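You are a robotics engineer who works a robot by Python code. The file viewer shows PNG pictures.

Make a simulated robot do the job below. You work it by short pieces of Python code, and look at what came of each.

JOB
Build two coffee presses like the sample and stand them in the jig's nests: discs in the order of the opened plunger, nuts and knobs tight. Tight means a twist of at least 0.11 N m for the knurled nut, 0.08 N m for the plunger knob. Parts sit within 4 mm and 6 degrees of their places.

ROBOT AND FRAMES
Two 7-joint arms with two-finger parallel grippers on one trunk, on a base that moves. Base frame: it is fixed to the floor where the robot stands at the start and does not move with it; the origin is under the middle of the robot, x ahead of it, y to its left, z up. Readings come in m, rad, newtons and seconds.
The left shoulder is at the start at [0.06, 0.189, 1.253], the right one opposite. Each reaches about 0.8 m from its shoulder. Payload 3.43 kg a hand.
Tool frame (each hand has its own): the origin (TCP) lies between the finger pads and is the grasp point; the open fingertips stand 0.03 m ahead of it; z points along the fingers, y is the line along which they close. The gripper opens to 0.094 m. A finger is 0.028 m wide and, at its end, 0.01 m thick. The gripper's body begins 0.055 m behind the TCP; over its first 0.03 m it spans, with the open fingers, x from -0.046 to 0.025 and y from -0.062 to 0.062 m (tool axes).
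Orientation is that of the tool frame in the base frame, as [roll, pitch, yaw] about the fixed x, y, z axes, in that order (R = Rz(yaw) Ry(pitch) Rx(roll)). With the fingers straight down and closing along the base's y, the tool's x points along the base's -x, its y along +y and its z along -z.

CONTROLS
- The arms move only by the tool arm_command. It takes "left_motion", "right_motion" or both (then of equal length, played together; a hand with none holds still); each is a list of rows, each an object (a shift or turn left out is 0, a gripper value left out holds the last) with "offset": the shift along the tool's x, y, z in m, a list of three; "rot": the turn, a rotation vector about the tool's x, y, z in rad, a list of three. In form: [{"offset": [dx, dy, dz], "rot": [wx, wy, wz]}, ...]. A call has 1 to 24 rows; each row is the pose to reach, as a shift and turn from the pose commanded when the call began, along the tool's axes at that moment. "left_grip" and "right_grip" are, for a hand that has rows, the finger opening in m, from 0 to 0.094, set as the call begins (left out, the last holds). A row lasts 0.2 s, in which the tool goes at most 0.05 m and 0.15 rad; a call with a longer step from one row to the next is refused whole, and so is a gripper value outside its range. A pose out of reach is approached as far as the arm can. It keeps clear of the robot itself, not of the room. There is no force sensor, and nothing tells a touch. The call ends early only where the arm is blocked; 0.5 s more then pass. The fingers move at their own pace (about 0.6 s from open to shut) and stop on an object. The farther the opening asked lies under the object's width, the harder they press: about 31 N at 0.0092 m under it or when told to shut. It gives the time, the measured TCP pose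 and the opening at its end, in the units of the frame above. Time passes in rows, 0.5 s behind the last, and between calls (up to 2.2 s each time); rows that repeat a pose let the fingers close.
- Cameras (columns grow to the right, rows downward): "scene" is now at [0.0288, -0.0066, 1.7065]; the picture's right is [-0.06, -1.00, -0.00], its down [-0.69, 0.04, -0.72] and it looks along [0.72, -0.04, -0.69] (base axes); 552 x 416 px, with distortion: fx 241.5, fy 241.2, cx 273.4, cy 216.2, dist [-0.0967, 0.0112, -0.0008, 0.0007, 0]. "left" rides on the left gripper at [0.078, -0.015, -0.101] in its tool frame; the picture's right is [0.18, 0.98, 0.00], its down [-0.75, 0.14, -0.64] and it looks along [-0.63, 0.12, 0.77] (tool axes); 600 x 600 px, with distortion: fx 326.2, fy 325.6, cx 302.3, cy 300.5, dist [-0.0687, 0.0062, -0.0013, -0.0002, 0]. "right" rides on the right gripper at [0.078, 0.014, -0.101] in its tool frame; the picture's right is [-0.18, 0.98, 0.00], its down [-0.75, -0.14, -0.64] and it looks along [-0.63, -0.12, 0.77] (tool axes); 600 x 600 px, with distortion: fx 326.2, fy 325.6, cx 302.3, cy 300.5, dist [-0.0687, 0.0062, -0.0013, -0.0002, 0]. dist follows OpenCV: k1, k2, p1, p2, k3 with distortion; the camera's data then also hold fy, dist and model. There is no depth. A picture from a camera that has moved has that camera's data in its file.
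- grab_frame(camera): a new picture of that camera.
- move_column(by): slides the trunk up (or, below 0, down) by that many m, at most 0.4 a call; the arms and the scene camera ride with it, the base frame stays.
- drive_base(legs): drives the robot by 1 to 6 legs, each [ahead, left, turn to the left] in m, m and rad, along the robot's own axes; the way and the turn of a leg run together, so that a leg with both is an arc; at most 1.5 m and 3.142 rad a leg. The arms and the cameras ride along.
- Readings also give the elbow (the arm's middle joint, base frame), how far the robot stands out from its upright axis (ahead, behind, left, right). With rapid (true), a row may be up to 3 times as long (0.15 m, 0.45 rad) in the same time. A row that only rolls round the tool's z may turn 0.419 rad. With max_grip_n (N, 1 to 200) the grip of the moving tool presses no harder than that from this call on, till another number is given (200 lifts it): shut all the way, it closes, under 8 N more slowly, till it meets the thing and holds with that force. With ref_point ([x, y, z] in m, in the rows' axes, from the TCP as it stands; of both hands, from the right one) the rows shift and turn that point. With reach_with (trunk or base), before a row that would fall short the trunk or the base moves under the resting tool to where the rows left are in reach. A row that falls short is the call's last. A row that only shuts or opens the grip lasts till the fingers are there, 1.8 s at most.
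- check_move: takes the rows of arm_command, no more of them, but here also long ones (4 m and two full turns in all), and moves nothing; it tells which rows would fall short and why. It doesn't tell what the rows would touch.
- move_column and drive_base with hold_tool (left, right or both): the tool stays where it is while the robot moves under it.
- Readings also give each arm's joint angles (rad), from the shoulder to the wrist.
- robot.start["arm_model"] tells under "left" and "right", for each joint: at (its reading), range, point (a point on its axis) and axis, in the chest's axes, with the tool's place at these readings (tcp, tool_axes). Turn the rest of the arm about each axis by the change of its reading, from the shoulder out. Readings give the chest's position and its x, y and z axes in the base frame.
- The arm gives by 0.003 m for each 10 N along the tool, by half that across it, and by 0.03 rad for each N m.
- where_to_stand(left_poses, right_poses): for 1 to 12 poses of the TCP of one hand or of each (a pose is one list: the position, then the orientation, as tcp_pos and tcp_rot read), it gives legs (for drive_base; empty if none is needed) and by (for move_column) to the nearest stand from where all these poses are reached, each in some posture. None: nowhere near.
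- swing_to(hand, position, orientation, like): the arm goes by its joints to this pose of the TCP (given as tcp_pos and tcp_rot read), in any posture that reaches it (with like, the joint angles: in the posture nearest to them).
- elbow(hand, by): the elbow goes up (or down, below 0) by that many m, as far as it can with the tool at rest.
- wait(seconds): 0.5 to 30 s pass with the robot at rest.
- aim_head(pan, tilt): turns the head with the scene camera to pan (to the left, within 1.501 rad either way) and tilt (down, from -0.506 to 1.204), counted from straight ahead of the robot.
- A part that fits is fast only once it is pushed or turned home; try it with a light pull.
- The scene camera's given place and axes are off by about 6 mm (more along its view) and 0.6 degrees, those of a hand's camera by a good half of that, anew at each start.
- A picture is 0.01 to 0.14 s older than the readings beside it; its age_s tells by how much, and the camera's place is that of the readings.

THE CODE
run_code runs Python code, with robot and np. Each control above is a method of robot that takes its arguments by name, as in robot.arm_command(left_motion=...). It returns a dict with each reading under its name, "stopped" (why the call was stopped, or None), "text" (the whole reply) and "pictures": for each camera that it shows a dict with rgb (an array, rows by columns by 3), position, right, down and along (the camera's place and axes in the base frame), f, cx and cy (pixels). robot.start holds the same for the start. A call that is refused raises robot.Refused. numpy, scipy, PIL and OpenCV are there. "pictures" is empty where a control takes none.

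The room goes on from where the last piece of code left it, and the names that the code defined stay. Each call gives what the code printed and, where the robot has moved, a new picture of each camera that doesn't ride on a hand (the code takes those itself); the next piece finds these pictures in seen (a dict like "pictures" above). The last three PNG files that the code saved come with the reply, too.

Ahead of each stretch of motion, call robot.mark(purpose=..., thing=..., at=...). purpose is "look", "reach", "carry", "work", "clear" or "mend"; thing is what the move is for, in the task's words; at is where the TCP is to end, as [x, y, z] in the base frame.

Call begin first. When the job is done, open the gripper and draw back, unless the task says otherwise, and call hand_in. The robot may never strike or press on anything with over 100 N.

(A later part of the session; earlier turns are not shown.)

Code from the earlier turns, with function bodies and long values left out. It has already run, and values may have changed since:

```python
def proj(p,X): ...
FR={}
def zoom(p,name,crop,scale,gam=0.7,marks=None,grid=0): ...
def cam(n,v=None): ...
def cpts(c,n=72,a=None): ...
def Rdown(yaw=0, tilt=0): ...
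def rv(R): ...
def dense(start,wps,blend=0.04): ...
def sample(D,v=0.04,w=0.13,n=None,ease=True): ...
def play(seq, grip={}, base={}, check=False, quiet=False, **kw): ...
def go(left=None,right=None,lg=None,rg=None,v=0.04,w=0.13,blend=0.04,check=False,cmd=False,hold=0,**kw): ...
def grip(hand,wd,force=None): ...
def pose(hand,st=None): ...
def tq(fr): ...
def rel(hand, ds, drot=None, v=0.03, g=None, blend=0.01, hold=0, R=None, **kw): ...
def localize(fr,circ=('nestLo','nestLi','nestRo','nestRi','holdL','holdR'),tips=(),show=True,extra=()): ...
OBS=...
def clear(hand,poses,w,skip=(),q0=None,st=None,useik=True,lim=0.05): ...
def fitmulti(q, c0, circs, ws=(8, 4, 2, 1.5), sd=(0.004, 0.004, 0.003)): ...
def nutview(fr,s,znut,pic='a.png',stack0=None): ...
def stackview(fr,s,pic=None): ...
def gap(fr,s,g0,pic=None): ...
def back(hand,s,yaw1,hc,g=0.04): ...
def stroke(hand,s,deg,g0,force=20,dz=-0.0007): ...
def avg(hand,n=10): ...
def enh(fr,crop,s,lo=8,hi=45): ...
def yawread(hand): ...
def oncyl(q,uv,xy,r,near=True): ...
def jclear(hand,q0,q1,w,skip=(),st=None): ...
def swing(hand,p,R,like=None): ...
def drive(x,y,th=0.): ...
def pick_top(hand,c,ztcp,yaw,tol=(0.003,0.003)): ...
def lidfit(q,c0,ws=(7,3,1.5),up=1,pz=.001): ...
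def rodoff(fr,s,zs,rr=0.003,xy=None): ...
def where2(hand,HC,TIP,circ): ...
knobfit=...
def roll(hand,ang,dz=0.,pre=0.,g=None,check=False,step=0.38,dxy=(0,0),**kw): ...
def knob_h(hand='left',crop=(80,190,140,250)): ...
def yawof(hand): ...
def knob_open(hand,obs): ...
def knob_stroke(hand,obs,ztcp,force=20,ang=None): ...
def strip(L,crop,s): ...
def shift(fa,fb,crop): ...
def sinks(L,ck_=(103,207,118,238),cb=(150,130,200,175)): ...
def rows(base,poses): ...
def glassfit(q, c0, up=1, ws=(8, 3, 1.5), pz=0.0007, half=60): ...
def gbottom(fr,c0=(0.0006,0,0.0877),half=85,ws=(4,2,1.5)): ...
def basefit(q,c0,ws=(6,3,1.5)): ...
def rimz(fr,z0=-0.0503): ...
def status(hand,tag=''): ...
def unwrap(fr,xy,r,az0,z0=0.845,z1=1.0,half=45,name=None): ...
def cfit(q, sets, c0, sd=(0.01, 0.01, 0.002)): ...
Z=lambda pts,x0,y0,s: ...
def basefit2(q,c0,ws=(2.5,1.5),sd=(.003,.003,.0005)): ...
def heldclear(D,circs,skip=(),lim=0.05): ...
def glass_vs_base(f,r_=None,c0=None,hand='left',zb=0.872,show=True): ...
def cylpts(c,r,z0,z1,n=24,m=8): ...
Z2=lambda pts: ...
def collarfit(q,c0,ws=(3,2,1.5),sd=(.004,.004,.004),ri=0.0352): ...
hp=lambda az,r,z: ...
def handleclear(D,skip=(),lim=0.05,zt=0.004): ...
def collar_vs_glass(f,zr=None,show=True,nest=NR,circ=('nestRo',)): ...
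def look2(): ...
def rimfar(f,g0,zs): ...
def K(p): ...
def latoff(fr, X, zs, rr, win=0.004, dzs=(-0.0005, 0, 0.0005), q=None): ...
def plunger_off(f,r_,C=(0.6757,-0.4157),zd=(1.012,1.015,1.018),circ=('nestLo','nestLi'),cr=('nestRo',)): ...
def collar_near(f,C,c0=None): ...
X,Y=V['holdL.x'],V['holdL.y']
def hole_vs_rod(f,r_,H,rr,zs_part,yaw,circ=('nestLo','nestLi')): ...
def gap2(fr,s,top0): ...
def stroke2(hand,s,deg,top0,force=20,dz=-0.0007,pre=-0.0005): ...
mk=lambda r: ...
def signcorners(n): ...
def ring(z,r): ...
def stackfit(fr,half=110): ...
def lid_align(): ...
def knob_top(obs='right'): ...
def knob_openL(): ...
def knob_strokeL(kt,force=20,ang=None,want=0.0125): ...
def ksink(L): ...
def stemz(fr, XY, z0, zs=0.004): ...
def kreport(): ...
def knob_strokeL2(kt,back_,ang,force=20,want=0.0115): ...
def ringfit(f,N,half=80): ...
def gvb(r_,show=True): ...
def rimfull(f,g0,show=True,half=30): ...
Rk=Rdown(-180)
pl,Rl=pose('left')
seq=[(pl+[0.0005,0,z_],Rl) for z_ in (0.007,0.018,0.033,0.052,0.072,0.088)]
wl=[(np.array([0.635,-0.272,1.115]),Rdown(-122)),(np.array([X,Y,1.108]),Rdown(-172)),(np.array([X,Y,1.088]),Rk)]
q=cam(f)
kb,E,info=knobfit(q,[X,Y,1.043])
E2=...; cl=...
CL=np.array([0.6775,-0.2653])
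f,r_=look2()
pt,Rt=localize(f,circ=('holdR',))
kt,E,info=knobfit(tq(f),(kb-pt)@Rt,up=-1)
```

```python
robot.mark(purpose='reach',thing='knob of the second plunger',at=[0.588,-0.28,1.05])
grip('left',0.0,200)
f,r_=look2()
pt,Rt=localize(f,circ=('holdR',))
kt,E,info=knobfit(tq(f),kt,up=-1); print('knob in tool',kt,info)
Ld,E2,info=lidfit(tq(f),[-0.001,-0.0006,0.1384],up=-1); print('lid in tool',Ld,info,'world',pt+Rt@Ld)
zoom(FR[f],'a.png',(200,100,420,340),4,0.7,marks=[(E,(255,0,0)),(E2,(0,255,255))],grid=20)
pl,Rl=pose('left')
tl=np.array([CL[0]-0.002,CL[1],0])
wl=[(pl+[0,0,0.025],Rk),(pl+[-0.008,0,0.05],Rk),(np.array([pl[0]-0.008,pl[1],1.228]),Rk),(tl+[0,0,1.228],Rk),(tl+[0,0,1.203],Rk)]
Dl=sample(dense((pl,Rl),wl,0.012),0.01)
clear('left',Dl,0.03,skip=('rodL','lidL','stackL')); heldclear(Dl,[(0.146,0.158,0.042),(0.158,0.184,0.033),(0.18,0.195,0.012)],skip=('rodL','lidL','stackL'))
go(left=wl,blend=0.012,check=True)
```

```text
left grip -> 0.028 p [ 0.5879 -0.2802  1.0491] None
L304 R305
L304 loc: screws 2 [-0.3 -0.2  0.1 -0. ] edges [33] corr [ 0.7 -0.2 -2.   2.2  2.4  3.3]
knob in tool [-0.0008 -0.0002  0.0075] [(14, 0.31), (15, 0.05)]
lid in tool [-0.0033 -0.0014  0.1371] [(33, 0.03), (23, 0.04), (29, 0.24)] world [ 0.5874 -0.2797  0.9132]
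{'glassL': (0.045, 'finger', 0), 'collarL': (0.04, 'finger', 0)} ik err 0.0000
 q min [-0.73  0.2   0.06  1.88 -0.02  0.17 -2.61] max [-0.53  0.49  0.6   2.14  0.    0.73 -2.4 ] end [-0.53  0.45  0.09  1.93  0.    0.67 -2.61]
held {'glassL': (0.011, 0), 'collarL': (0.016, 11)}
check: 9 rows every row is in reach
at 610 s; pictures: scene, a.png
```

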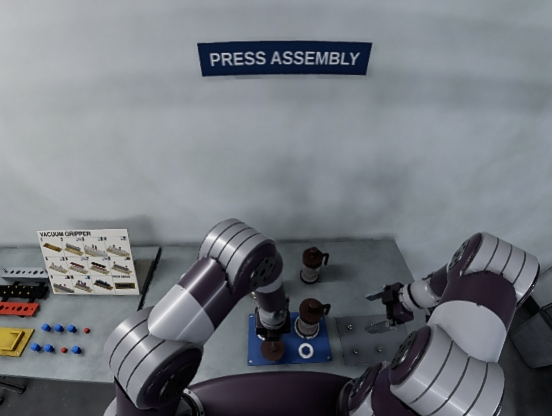

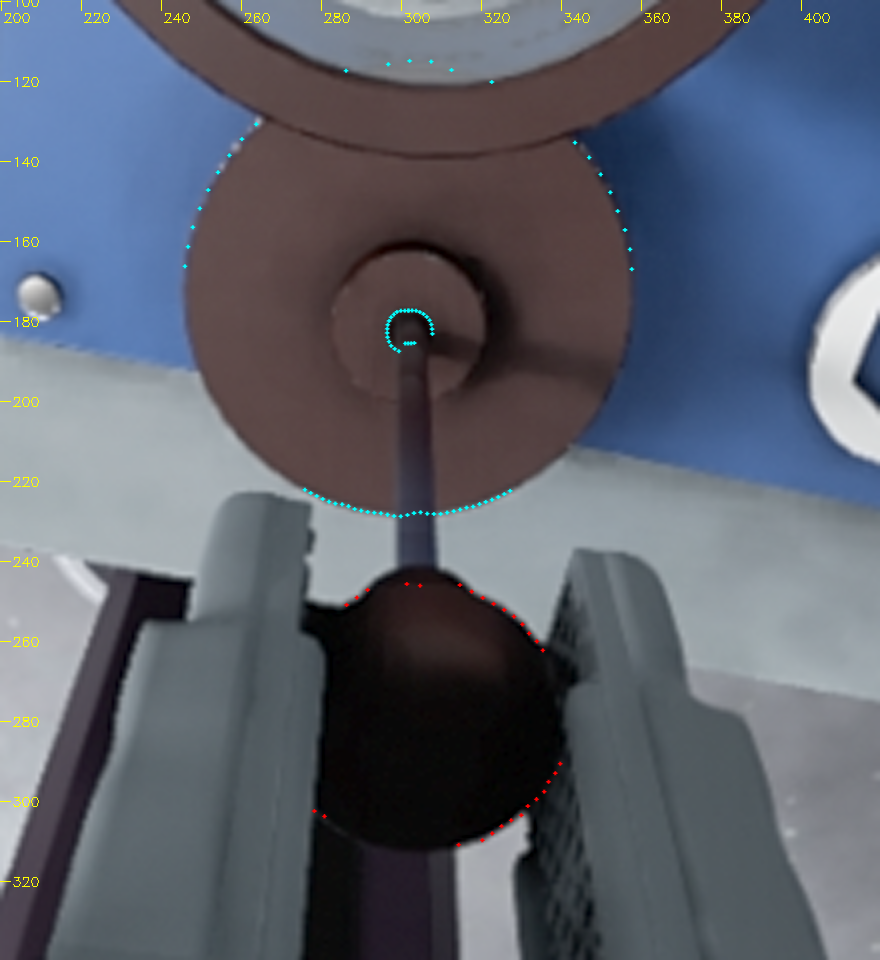

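```python
tl=np.array([0.678,-0.266,0])
robot.mark(purpose='carry',thing='second plunger with lid',at=[0.678,-0.266,1.057])
s1=[(pl+[0,0,z_],Rl) for z_ in (0.004,0.011,0.021)]
wl=[(pl+[-0.009,0,0.05],Rk),(np.array([pl[0]-0.009,pl[1],1.23]),Rk),(tl+[0,0,1.23],Rk),(tl+[0,0,1.203],Rk)]
seq=s1+sample(dense(s1[-1],wl,0.014),0.027,0.13)
print(len(seq))
play({'left':seq},{},{'left':(pl,Rl)})
f,r_=look2()
zoom(FR[f],'b.png',(100,0,500,400),2.5,0.7,grid=50)
zoom(FR[r_],'c.png',(270,230,410,370),7,0.7,grid=20)
```

```text
15
left t=613.6 p [ 0.6786 -0.266   1.203 ] err mm [0.6 0.  0. ] rot mrad [-5.  6. -4.] w 0.028 q [-0.52, 0.318, 0.34, 1.775, 0.009, 0.71, -2.634]
["left joints allow a turn about the tool's z of: [0.349, -5.585]"]
L306 R307
at 614 s; pictures: scene, b.png, c.png
```

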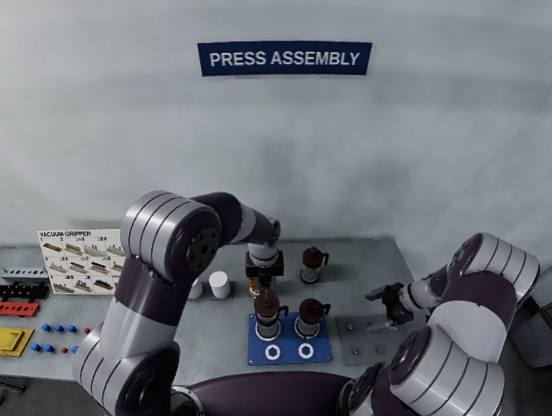

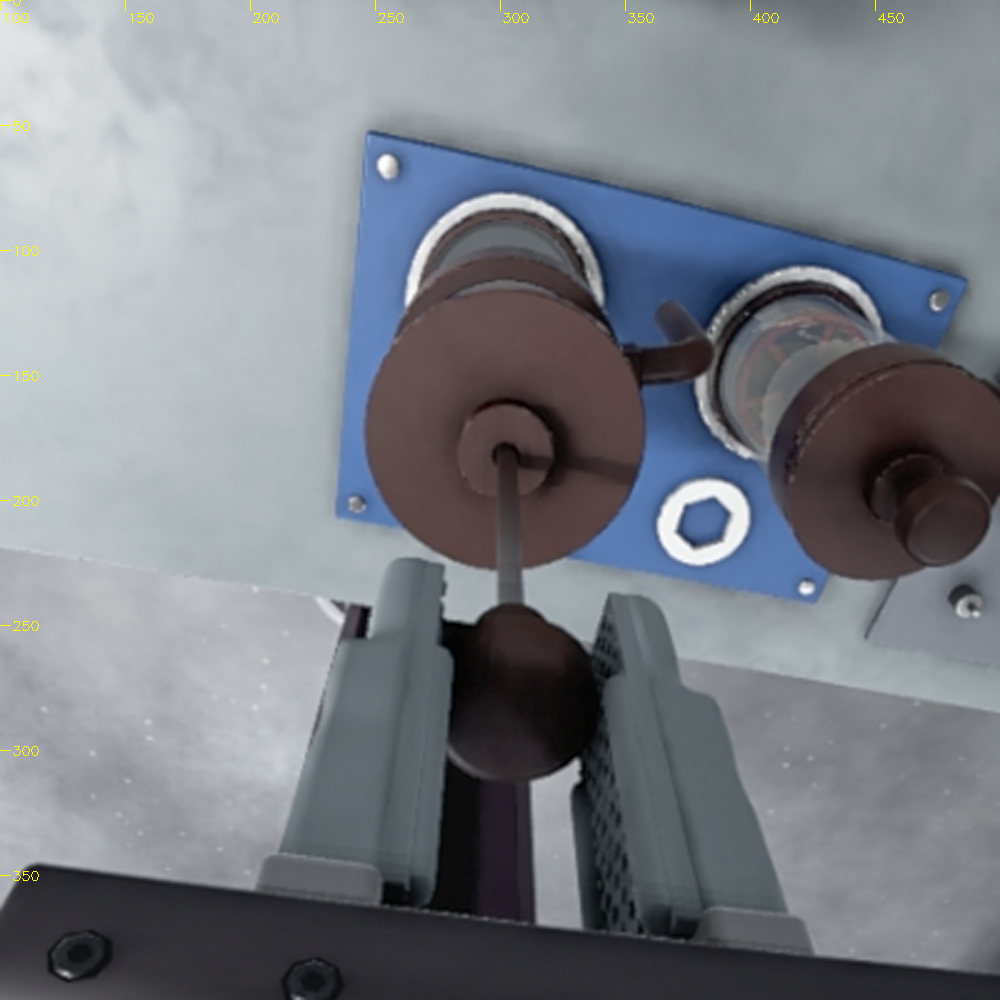

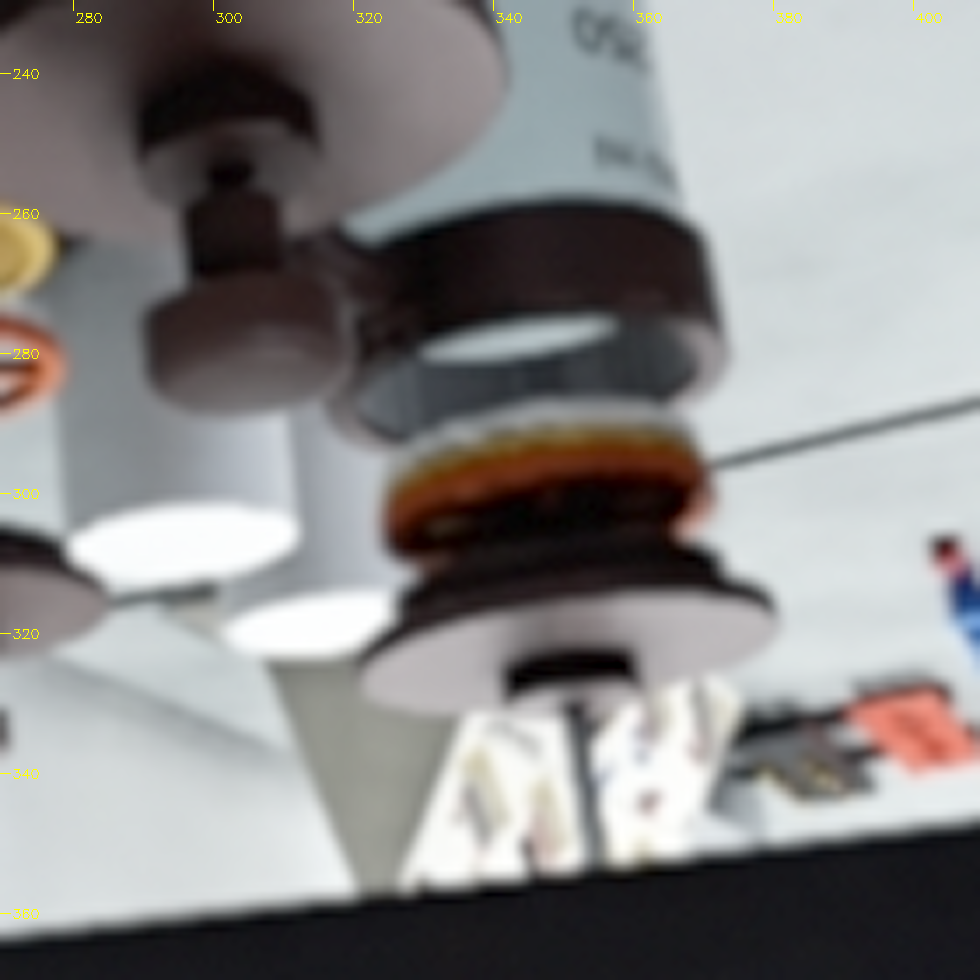

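```python
def poff(f,r_,zc=None):
    pt,Rt=localize(f,circ=('holdR',)); localize(r_,circ=('nestRo','holdR','holdL'))
    print('tool',pt,'tilt',np.round(rv(Rt@Rk.T)*1e3,0))
    qr=cam(r_); qr['rgb']=FR[r_]['avg']
    n,o1=latoff(r_,CL,(1.0036,),0.0345,win=0.003,dzs=(0,))
    n,o2=latoff(r_,CL,pt[2]-np.array([0.178,0.175,0.172]),0.033)
    n,o3=latoff(r_,CL,pt[2]-np.array([0.12,0.11]),0.003,win=0.0028)
    cr,E1,info=fitmulti(qr,[CL[0],CL[1],0.979],[(0,.0416,10+180,42,1,None,5)],ws=(3,2,1.5),sd=(.002,.0003,.002)); print('right: collar bottom',cr,info,'lat',(cr[:2]-CL)@n*1e3)
    q=cam(f); q['rgb']=FR[f]['avg']
    cc,E,info=fitmulti(q,[CL[0],CL[1],0.979],[(0,.0416,'near',45,1,None,3)],ws=(4,2,1.5),sd=(.003,.003,.0001)); print('left: collar',cc,info)
    n2,o=latoff(f,CL,pt[2]-np.array([0.125,0.11,0.10,0.08,0.06]),0.003,win=0.0029); print('collar lateral',(cc[:2]-CL)@n2*1e3)
    Ld2,E2,info=lidfit(tq(f),Ld,up=-1); print('lid tool',Ld2,info,'world',pt+Rt@Ld2)
    zoom(q,'a.png',(220,70,390,240),6,0.7,marks=[(E,(255,0,0)),(E2,(0,255,255))])
    zd=pt[2]-0.175
    zoom(qr,'c.png',(300,245,395,340),10,0.7,marks=[(E1,(255,0,0)),proj(qr,cpts([CL[0],CL[1],1.0036,0.0345],36)),(proj(qr,cpts([CL[0],CL[1],zd,0.033],36)),(0,255,255))])
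poff(f,r_)
```

```text
L306 loc: screws 4 [-0.3 -0.1 -0.1 -0.1  0.1  0.2  0.9 -0.6] edges [33] corr [ 0.  -0.  -1.9  3.9  2.9  0.7]
R307 loc: screws 2 [-0.3 -0.  -0.5 -0.4] edges [8, 33, 33] corr [-0.5  0.1 -0.7  1.1  0.4  1.9]
tool [ 0.6802 -0.2661  1.2042] tilt [-7.  1. -2.]
R307 n [-0.96  0.27] z,off,r: [[1.004, -1.8, 35.202]]
R307 n [-0.96  0.27] z,off,r: [[1.026, -1.8, 32.699], [1.029, -1.55, 33.15], [1.032, -1.15, 33.251]]
R307 n [-0.96  0.27] z,off,r: [[1.084, -1.7, 2.4], [1.094, -1.7, 2.5]]
right: collar bottom [ 0.6796 -0.2653  0.9791] [(29, -0.0)] lat -1.9953963939716166
left: collar [ 0.6778 -0.2655  0.979 ] [(19, 0.02)]
L306 n [ 0.19 -0.98] z,off,r: [[1.079, 1.0, 2.5], [1.094, 0.95, 2.55], [1.104, 1.25, 2.55], [1.124, 0.45, 2.65], [1.144, 0.85, 2.65]]
collar lateral 0.23275584675597719
lid tool [-0.0034 -0.0015  0.1386] [(33, -0.13), (32, 0.16), (29, 0.3)] world [ 0.6766 -0.2656  1.0656]
at 614 s; pictures: a.png, c.png
```

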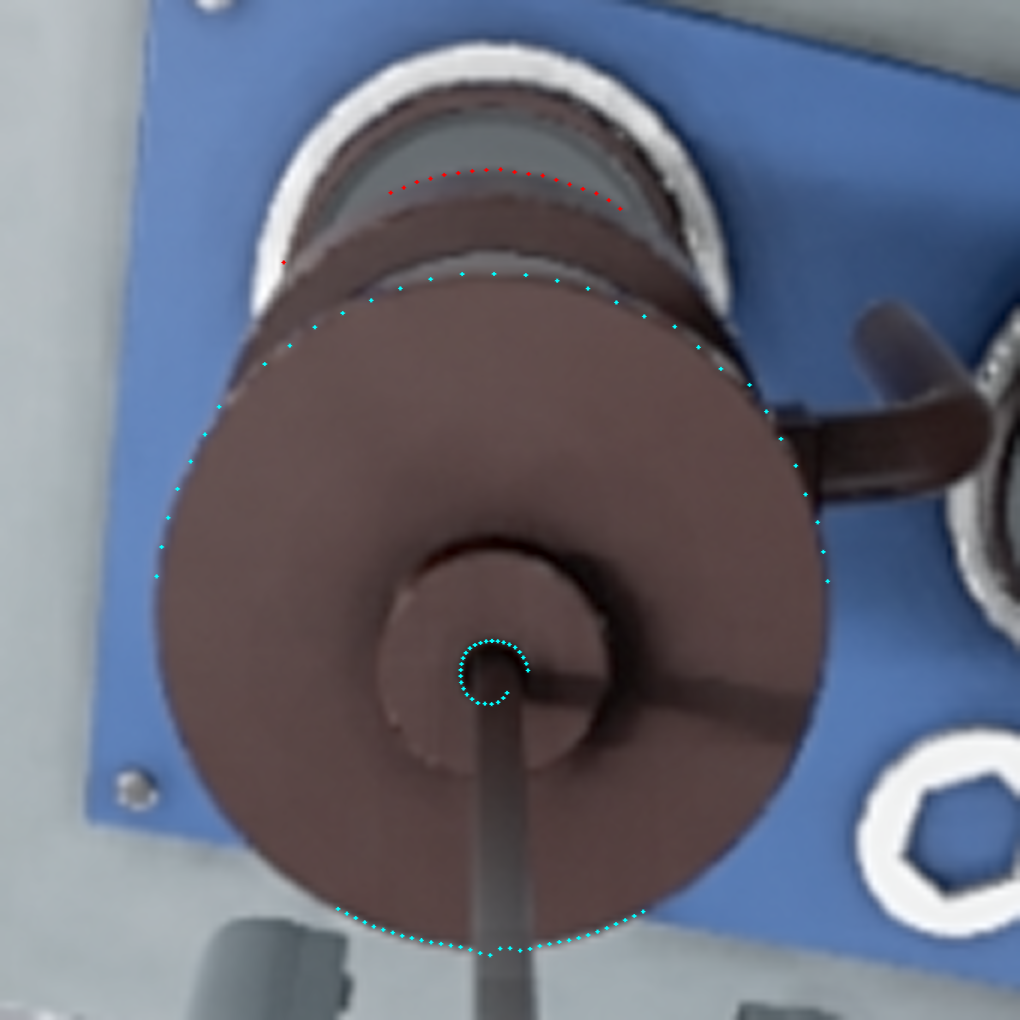

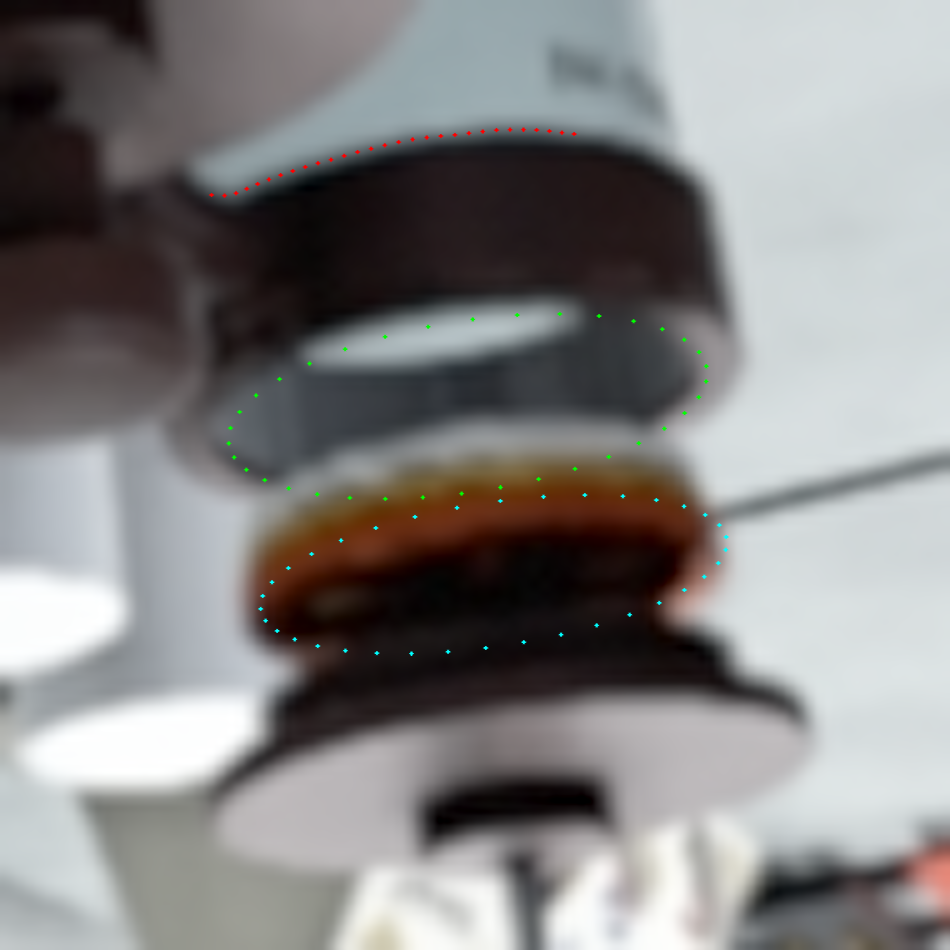

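```python
rel('left',[[0,0.0002,-0.0135]],R=Rk,v=0.006)
f,r_=look2()
poff(f,r_)
```

```text
left t=614.9 p [ 0.6784 -0.2646  1.1884] err mm [-0.1  1.2 -1.1] rot mrad [-4.  4. -3.] w 0.028 q [-0.52, 0.339, 0.36, 1.777, 0.01, 0.668, -2.634]
["left joints allow a turn about the tool's z of: [0.349, -5.585]"]
L308 R309
L308 loc: screws 4 [-0.3  0.  -0.3  0.1  0.1  0.2  1.  -0.4] edges [33] corr [ 0.5  0.4 -1.9  2.5  4.3  2.5]
R309 loc: screws 2 [-0.2 -0.2 -0.5 -0.3] edges [9, 33, 33] corr [-0.5 -0.  -0.8  1.   0.1  1.8]
tool [ 0.6797 -0.2655  1.19  ] tilt [-8.  1. -2.]
R309 n [-0.96  0.27] z,off,r: [[1.004, -0.6, 34.801]]
R309 n [-0.96  0.27] z,off,r: [[1.012, -1.1, 33.0], [1.015, -1.25, 32.95], [1.018, -1.35, 32.95]]
R309 n [-0.96  0.27] z,off,r: [[1.07, 0.55, 4.55], [1.08, -1.65, 2.45]]
right: collar bottom [ 0.6797 -0.2653  0.9791] [(29, -0.03)] lat -2.085915462458112
left: collar [ 0.6777 -0.2656  0.979 ] [(22, 0.02)]
L308 n [ 0.2  -0.98] z,off,r: [[1.065, 0.55, 2.45], [1.08, 0.4, 2.5], [1.09, 0.75, 2.55], [1.11, -1.1, 1.699], [1.13, 0.25, 2.65]]
collar lateral 0.3144948565267134
lid tool [-0.0036 -0.0015  0.139 ] [(32, -0.04), (31, 0.44), (27, 0.5)] world [ 0.6759 -0.2651  1.0509]
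at 615 s; pictures: scene, a.png, c.png
```

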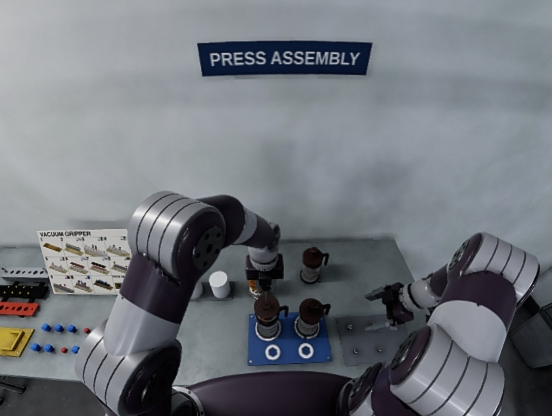

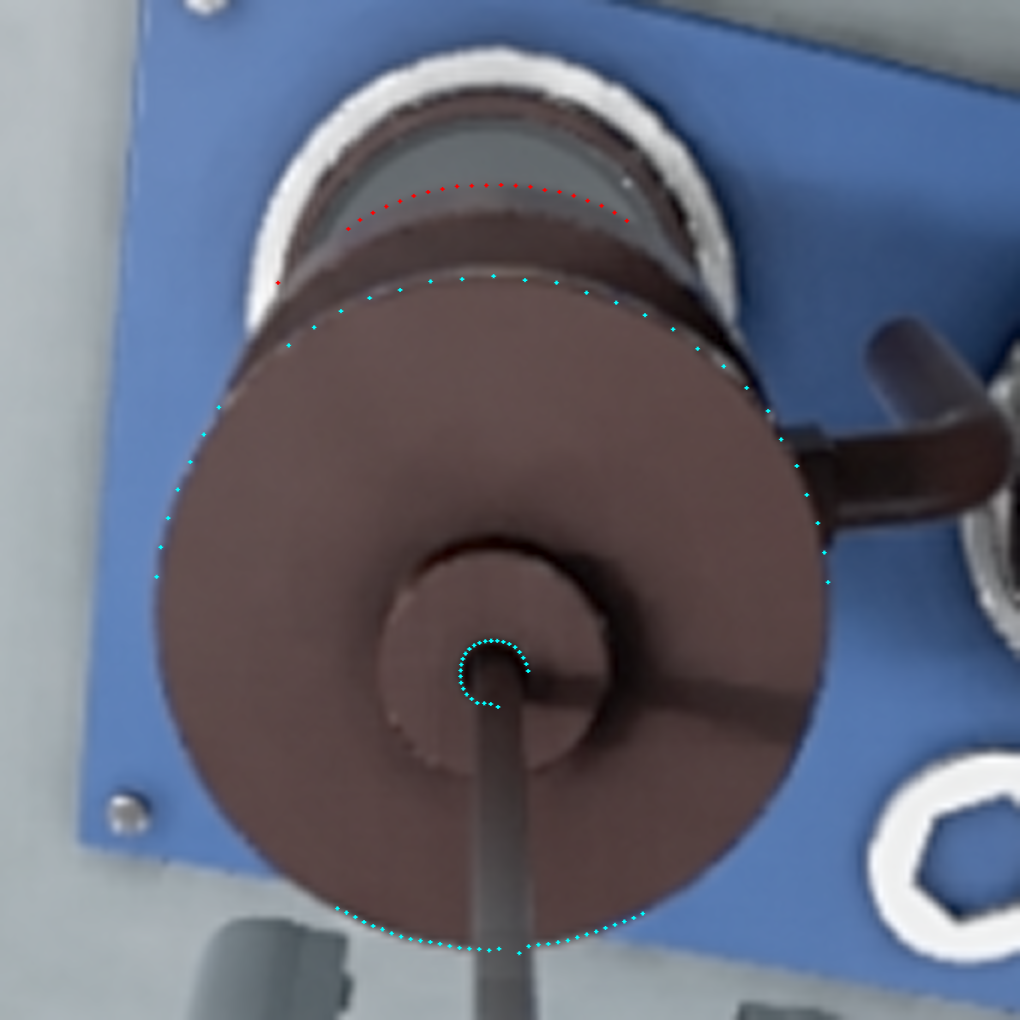

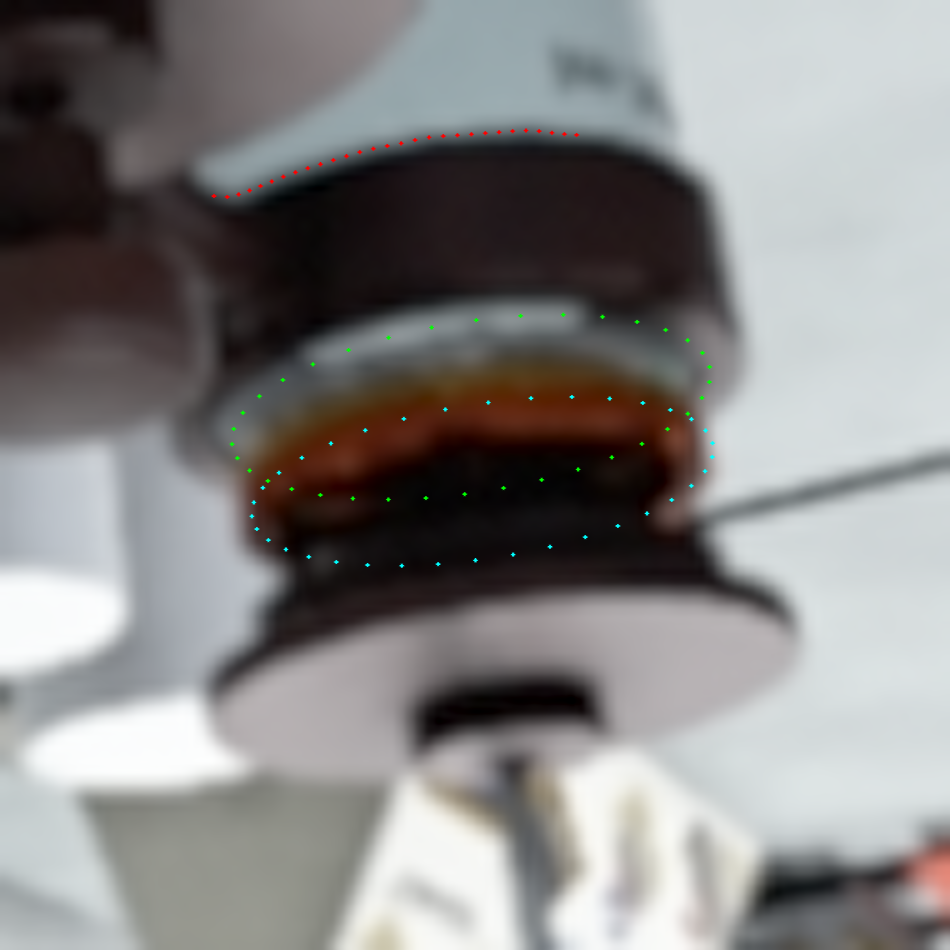

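```python
rel('left',[[0.0003,-0.0002,-0.016]],R=Rk,v=0.004)
f,r_=look2()
pt,Rt=localize(f,circ=('holdR',))
kt2,E,info=knobfit(tq(f),kt,up=-1); print('knob in tool',kt2,info)
Ld2,E2,info=lidfit(tq(f),Ld,up=-1); print('lid tool',Ld2,info,'world',pt+Rt@Ld2)
zoom(FR[f],'a.png',(200,70,420,330),4,0.7)
zoom(FR[r_],'c.png',(300,245,395,340),10,0.7)
```

```text
left t=616.4 p [ 0.6788 -0.266   1.1735] err mm [ 0.1 -1.2  1.1] rot mrad [-4.  3. -5.] w 0.028 q [-0.522, 0.365, 0.379, 1.772, 0.01, 0.627, -2.634]
["left joints allow a turn about the tool's z of: [0.349, -5.585]"]
L310 R311
L310 loc: screws 4 [-0.2 -0.1 -0.  -0.2  0.   0.2  0.6 -0.4] edges [33] corr [ 0.3  0.3 -1.7  1.9  4.2  0.3]
knob in tool [ 0.0011 -0.0011  0.0045] [(24, -0.02), (22, -0.03)]
lid tool [-0.0034 -0.0013  0.1386] [(31, -0.06), (31, 0.29), (28, 0.51)] world [ 0.6765 -0.2663  1.0362]
at 616 s; pictures: scene, a.png, c.png
```

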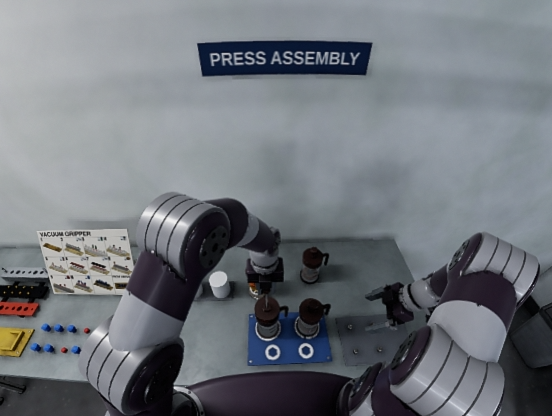

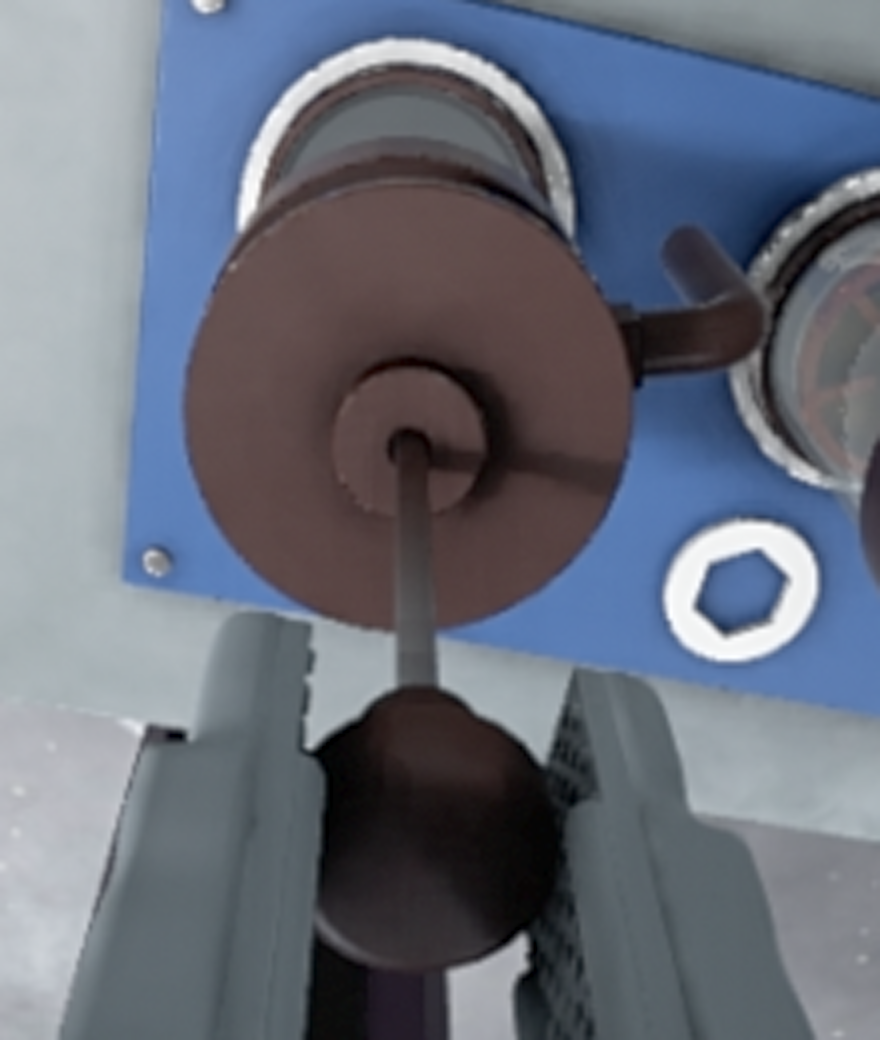

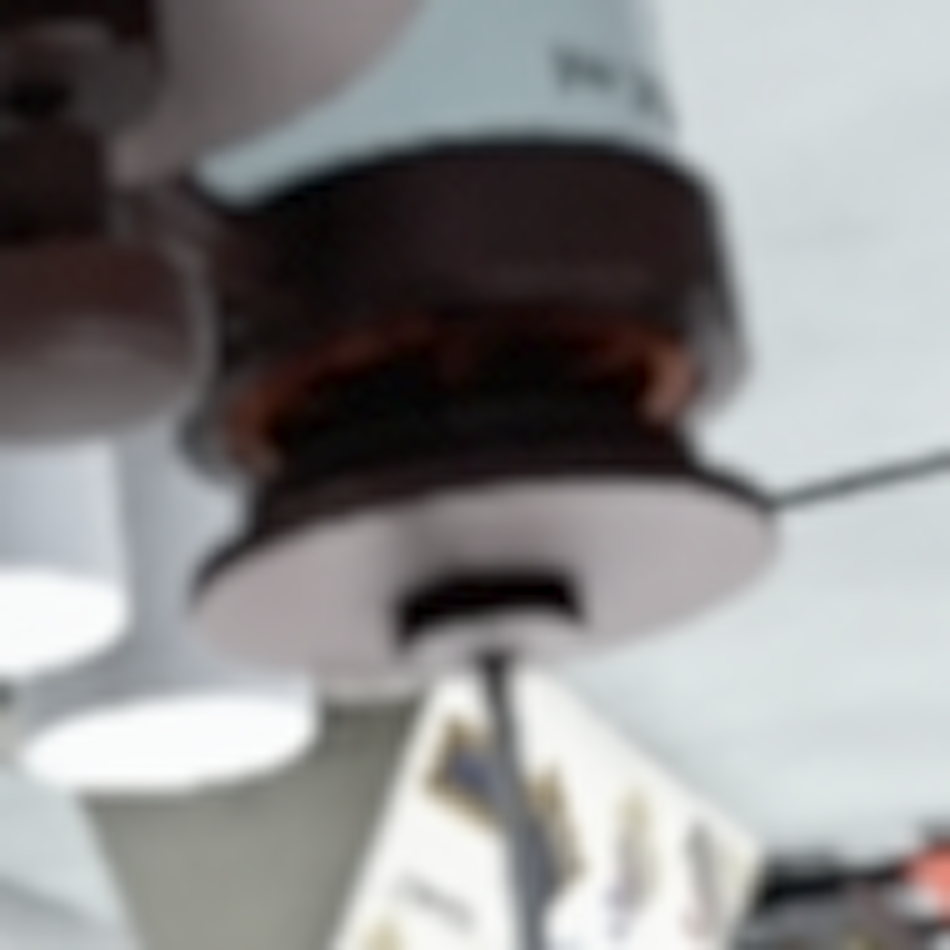

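```python
robot.mark(purpose='work',thing='second plunger with lid',at=[0.678,-0.265,1.057])
rel('left',[[0.0,0.0006,-0.032]],R=Rk,v=0.006)
f,r_=look2()
pt,Rt=localize(f,circ=('holdR',))
Ld2,E2,info=lidfit(tq(f),(np.array([CL[0],CL[1],1.017])-pt)@Rt,up=-1,pz=.002); print('lid tool',Ld2,info,'world',pt+Rt@Ld2)
latoff(f,CL,pt[2]-np.array([0.11,0.10,0.08,0.06]),0.003,win=0.0029)
localize(r_,circ=('nestRo','holdR','holdL')); latoff(r_,CL,(1.035,1.05,1.07,1.09),0.003,win=0.0029)
zoom(FR[f],'a.png',(200,70,420,330),4,0.7,marks=[(E2,(0,255,255))])
zoom(FR[r_],'c.png',(280,215,405,340),8,0.7)
```

```text
left t=618.0 p [ 0.6769 -0.265   1.1413] err mm [-1.9  0.4 -0.2] rot mrad [-5.  3. -4.] w 0.028 q [-0.524, 0.419, 0.419, 1.761, 0.01, 0.541, -2.632]
["left joints allow a turn about the tool's z of: [0.349, -5.585]"]
L312 R313
L312 loc: screws 4 [-0.1 -0.2 -0.2 -0.1 -0.   0.1  0.6 -0.5] edges [33] corr [ 0.4  0.1 -2.1  2.6  4.6  1.5]
lid tool [-0.0026 -0.0015  0.1274] [(29, -0.1), (25, 0.28), (27, 0.31)] world [ 0.676  -0.2654  1.0153]
L312 n [ 0.2  -0.98] z,off,r: [[1.033, 0.75, 2.65], [1.043, 0.65, 2.55], [1.063, 0.6, 2.4], [1.083, -0.05, 2.55]]
R313 loc: screws 2 [-0.2 -0.1 -0.5 -0.3] edges [10, 33, 33] corr [-0.4 -0.2 -0.6  1.3  0.1  2. ]
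R313 n [-0.96  0.27] z,off,r: [[1.035, -0.85, 1.65], [1.05, -1.05, 1.85], [1.07, 1.05, 4.15], [1.09, -1.3, 2.1]]
at 618 s; pictures: scene, a.png, c.png
```

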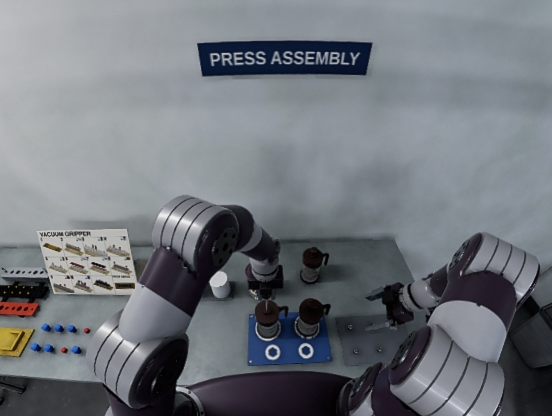

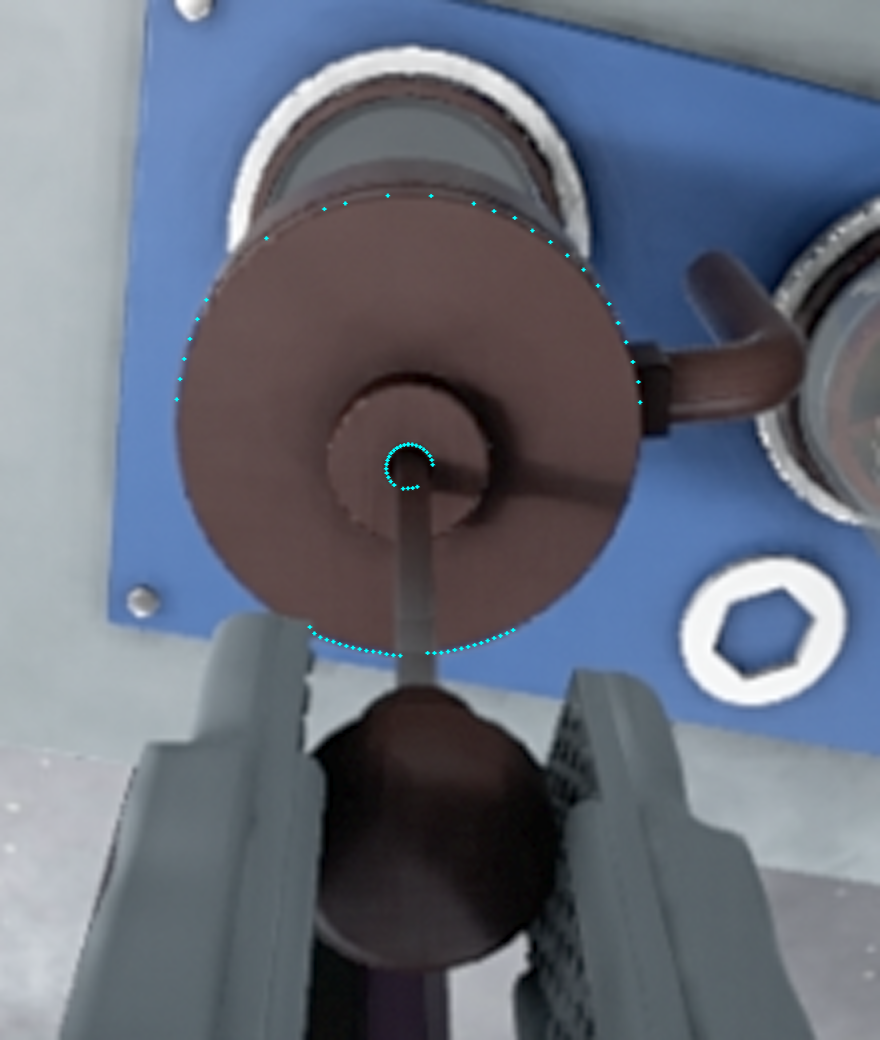

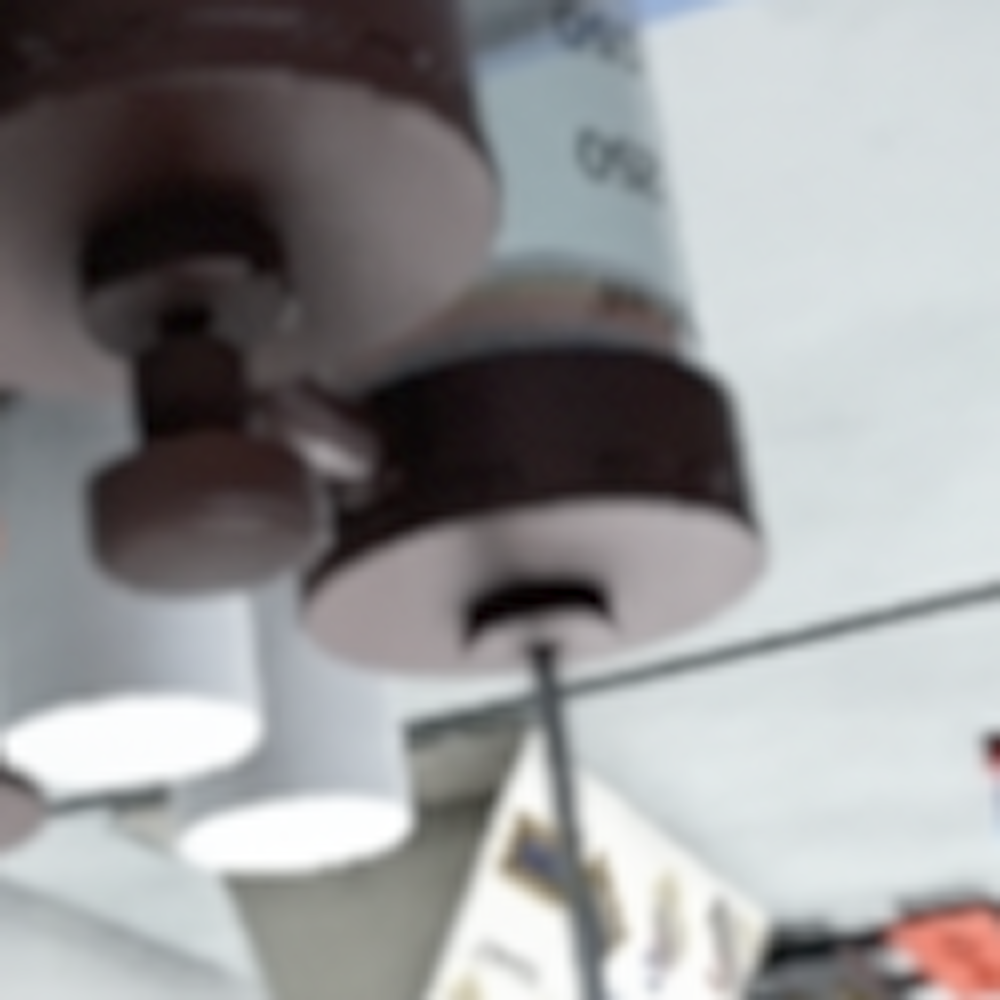

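```python
pl,Rl=pose('left')
zs=[0.006,0.017,0.030,0.043,0.056,0.067,0.075,0.080,0.0835,0.0853]
seq=[(pl+[0.0006,0.0002,-z_],Rk) for z_ in zs]
play({'left':seq},{},{'left':(pl,Rk)})
f,r_=look2()
pt,Rt=localize(f,circ=('holdR',)); print(pt)
Ld2,E2,info=lidfit(tq(f),(np.array([CL[0],CL[1],1.017])-pt)@Rt,up=-1,pz=.002); print('lid tool',Ld2,info,'world',pt+Rt@Ld2)
zoom(FR[f],'a.png',(170,70,450,350),3.5,0.7,marks=[(E2,(0,255,255))])
zoom(FR[r_],'c.png',(230,90,430,340),4.5,0.7)
```

```text
left t=620.4 p [ 0.6785 -0.2642  1.0583] err mm [1.  0.5 2.3] rot mrad [-2.  5. -4.] w 0.028 q [-0.518, 0.613, 0.503, 1.669, 0.017, 0.361, -2.642]
["left joints allow a turn about the tool's z of: [0.349, -5.585]"]
L314 R315
L314 loc: screws 3 [-0.3 -0.1  0.1  0.1  0.6 -0.4] edges [33] corr [ 0.7  0.4 -2.2  1.7  5.3  1.8]
[ 0.68   -0.2654  1.0601]
lid tool [-0.002  -0.0001  0.0375] [(10, 0.35), (32, -0.08), (3, -0.15)] world [ 0.678  -0.2656  1.0226]
at 620 s; pictures: scene, a.png, c.png
```

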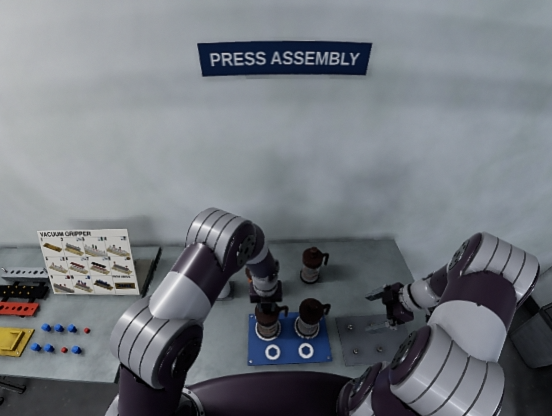

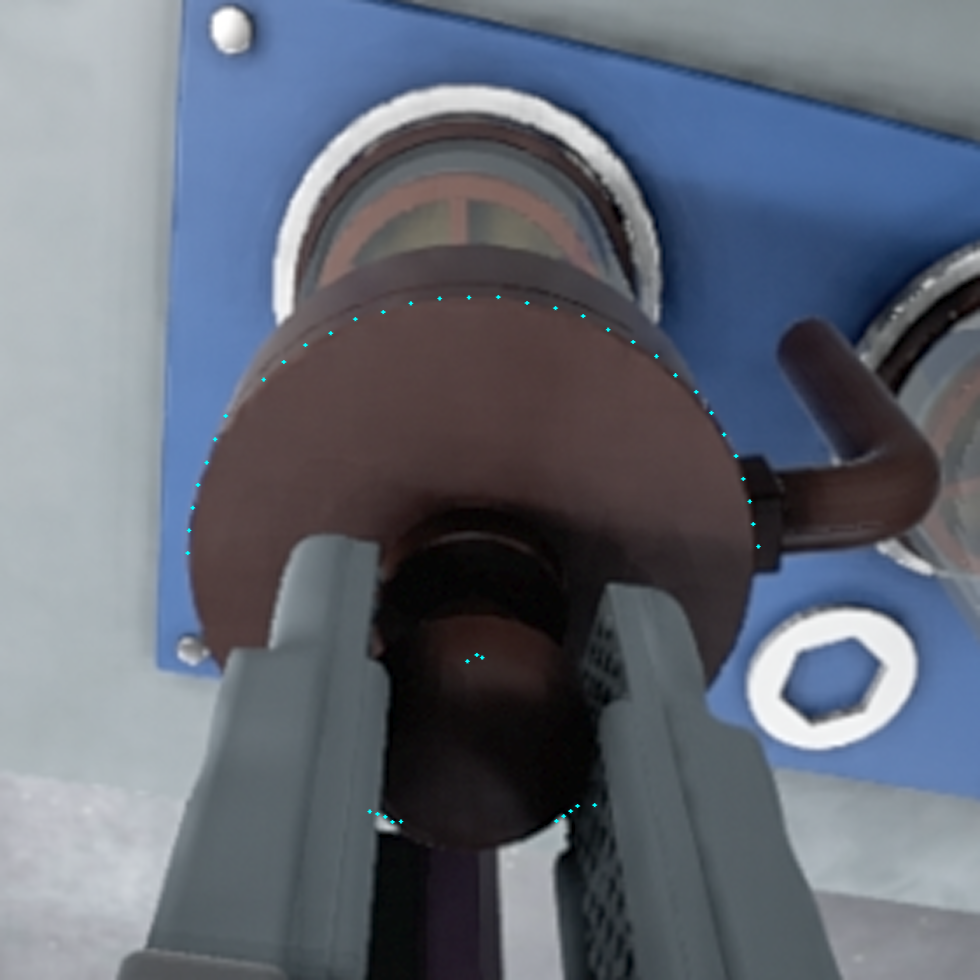

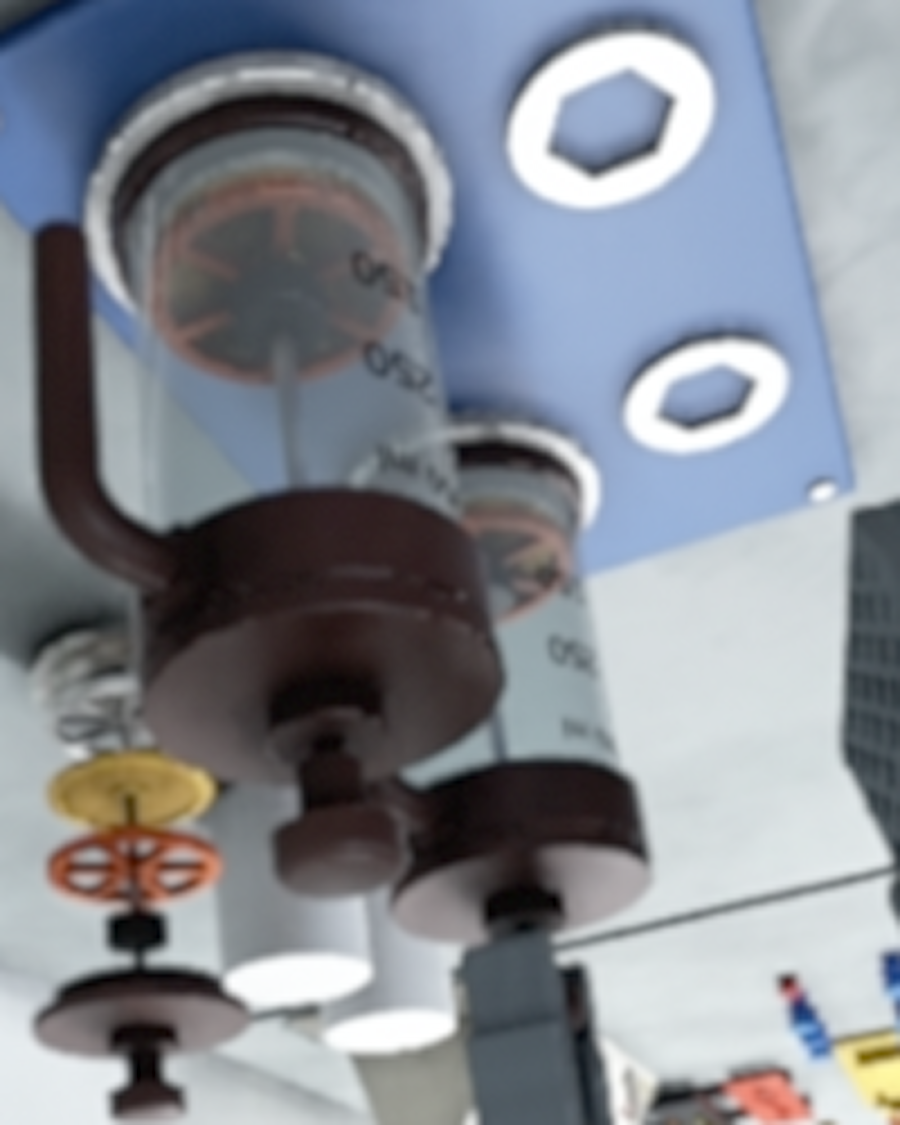

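```python
OBS.pop('rodL',None); OBS.pop('lidL',None); OBS.pop('stackL',None)
OBS['knobL']=cylpts(CL,0.0143,1.017,1.051,m=4)
pl,Rl=pose('left')
wl=[(pl+[0,0,0.075],Rk),(np.array([0.66,-0.17,1.15]),Rdown(-150,10)),(np.array([0.62,-0.03,1.125]),Rdown(-95,31))]
clear('left',sample(dense((pl,Rl),wl,0.025),0.02),0.06)
go(left=wl,blend=0.025,check=True)
robot.mark(purpose='clear',thing='knob of the second plunger',at=[0.62,-0.03,1.125])
grip('left',0.07)
pl,Rl=pose('left'); wl[0]=(pl+[0,0,0.075],Rk)
go(left=wl,lg=0.094,blend=0.025,v=0.035)
f,r_=look2()
zoom(FR[f],'a.png',(0,0,600,600),1.7,0.7,grid=50); zoom(FR[r_],'b.png',(0,0,600,600),1.7,0.7,grid=50)
```

```text
{'glassL': (0.038, 'finger', 0), 'collarL': (0.035, 'finger', 0), 'knobL': (0.015, 'finger', 0)} ik err 0.0000
 q min [-0.52  0.3   0.33  1.69  0.    0.38 -2.77] max [ 0.5   0.59  0.69  1.98  0.67  0.76 -2.59] end [ 0.5   0.3   0.69  1.84  0.67  0.76 -2.76]
check: 15 rows every row is in reach
left grip -> 0.0704 p [ 0.6784 -0.264   1.0571] None
left t=625.4 p [ 0.6193 -0.0293  1.1226] err mm [-0.7  0.7 -2.4] rot mrad [-2. -3. -1.] w 0.0939 q [0.503, 0.354, 0.59, 1.911, 0.7, 0.735, -2.793]
["left joints allow a turn about the tool's z of: [0.175, -5.76]"]
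L316 R317
at 625 s; pictures: scene, a.png, b.png
```

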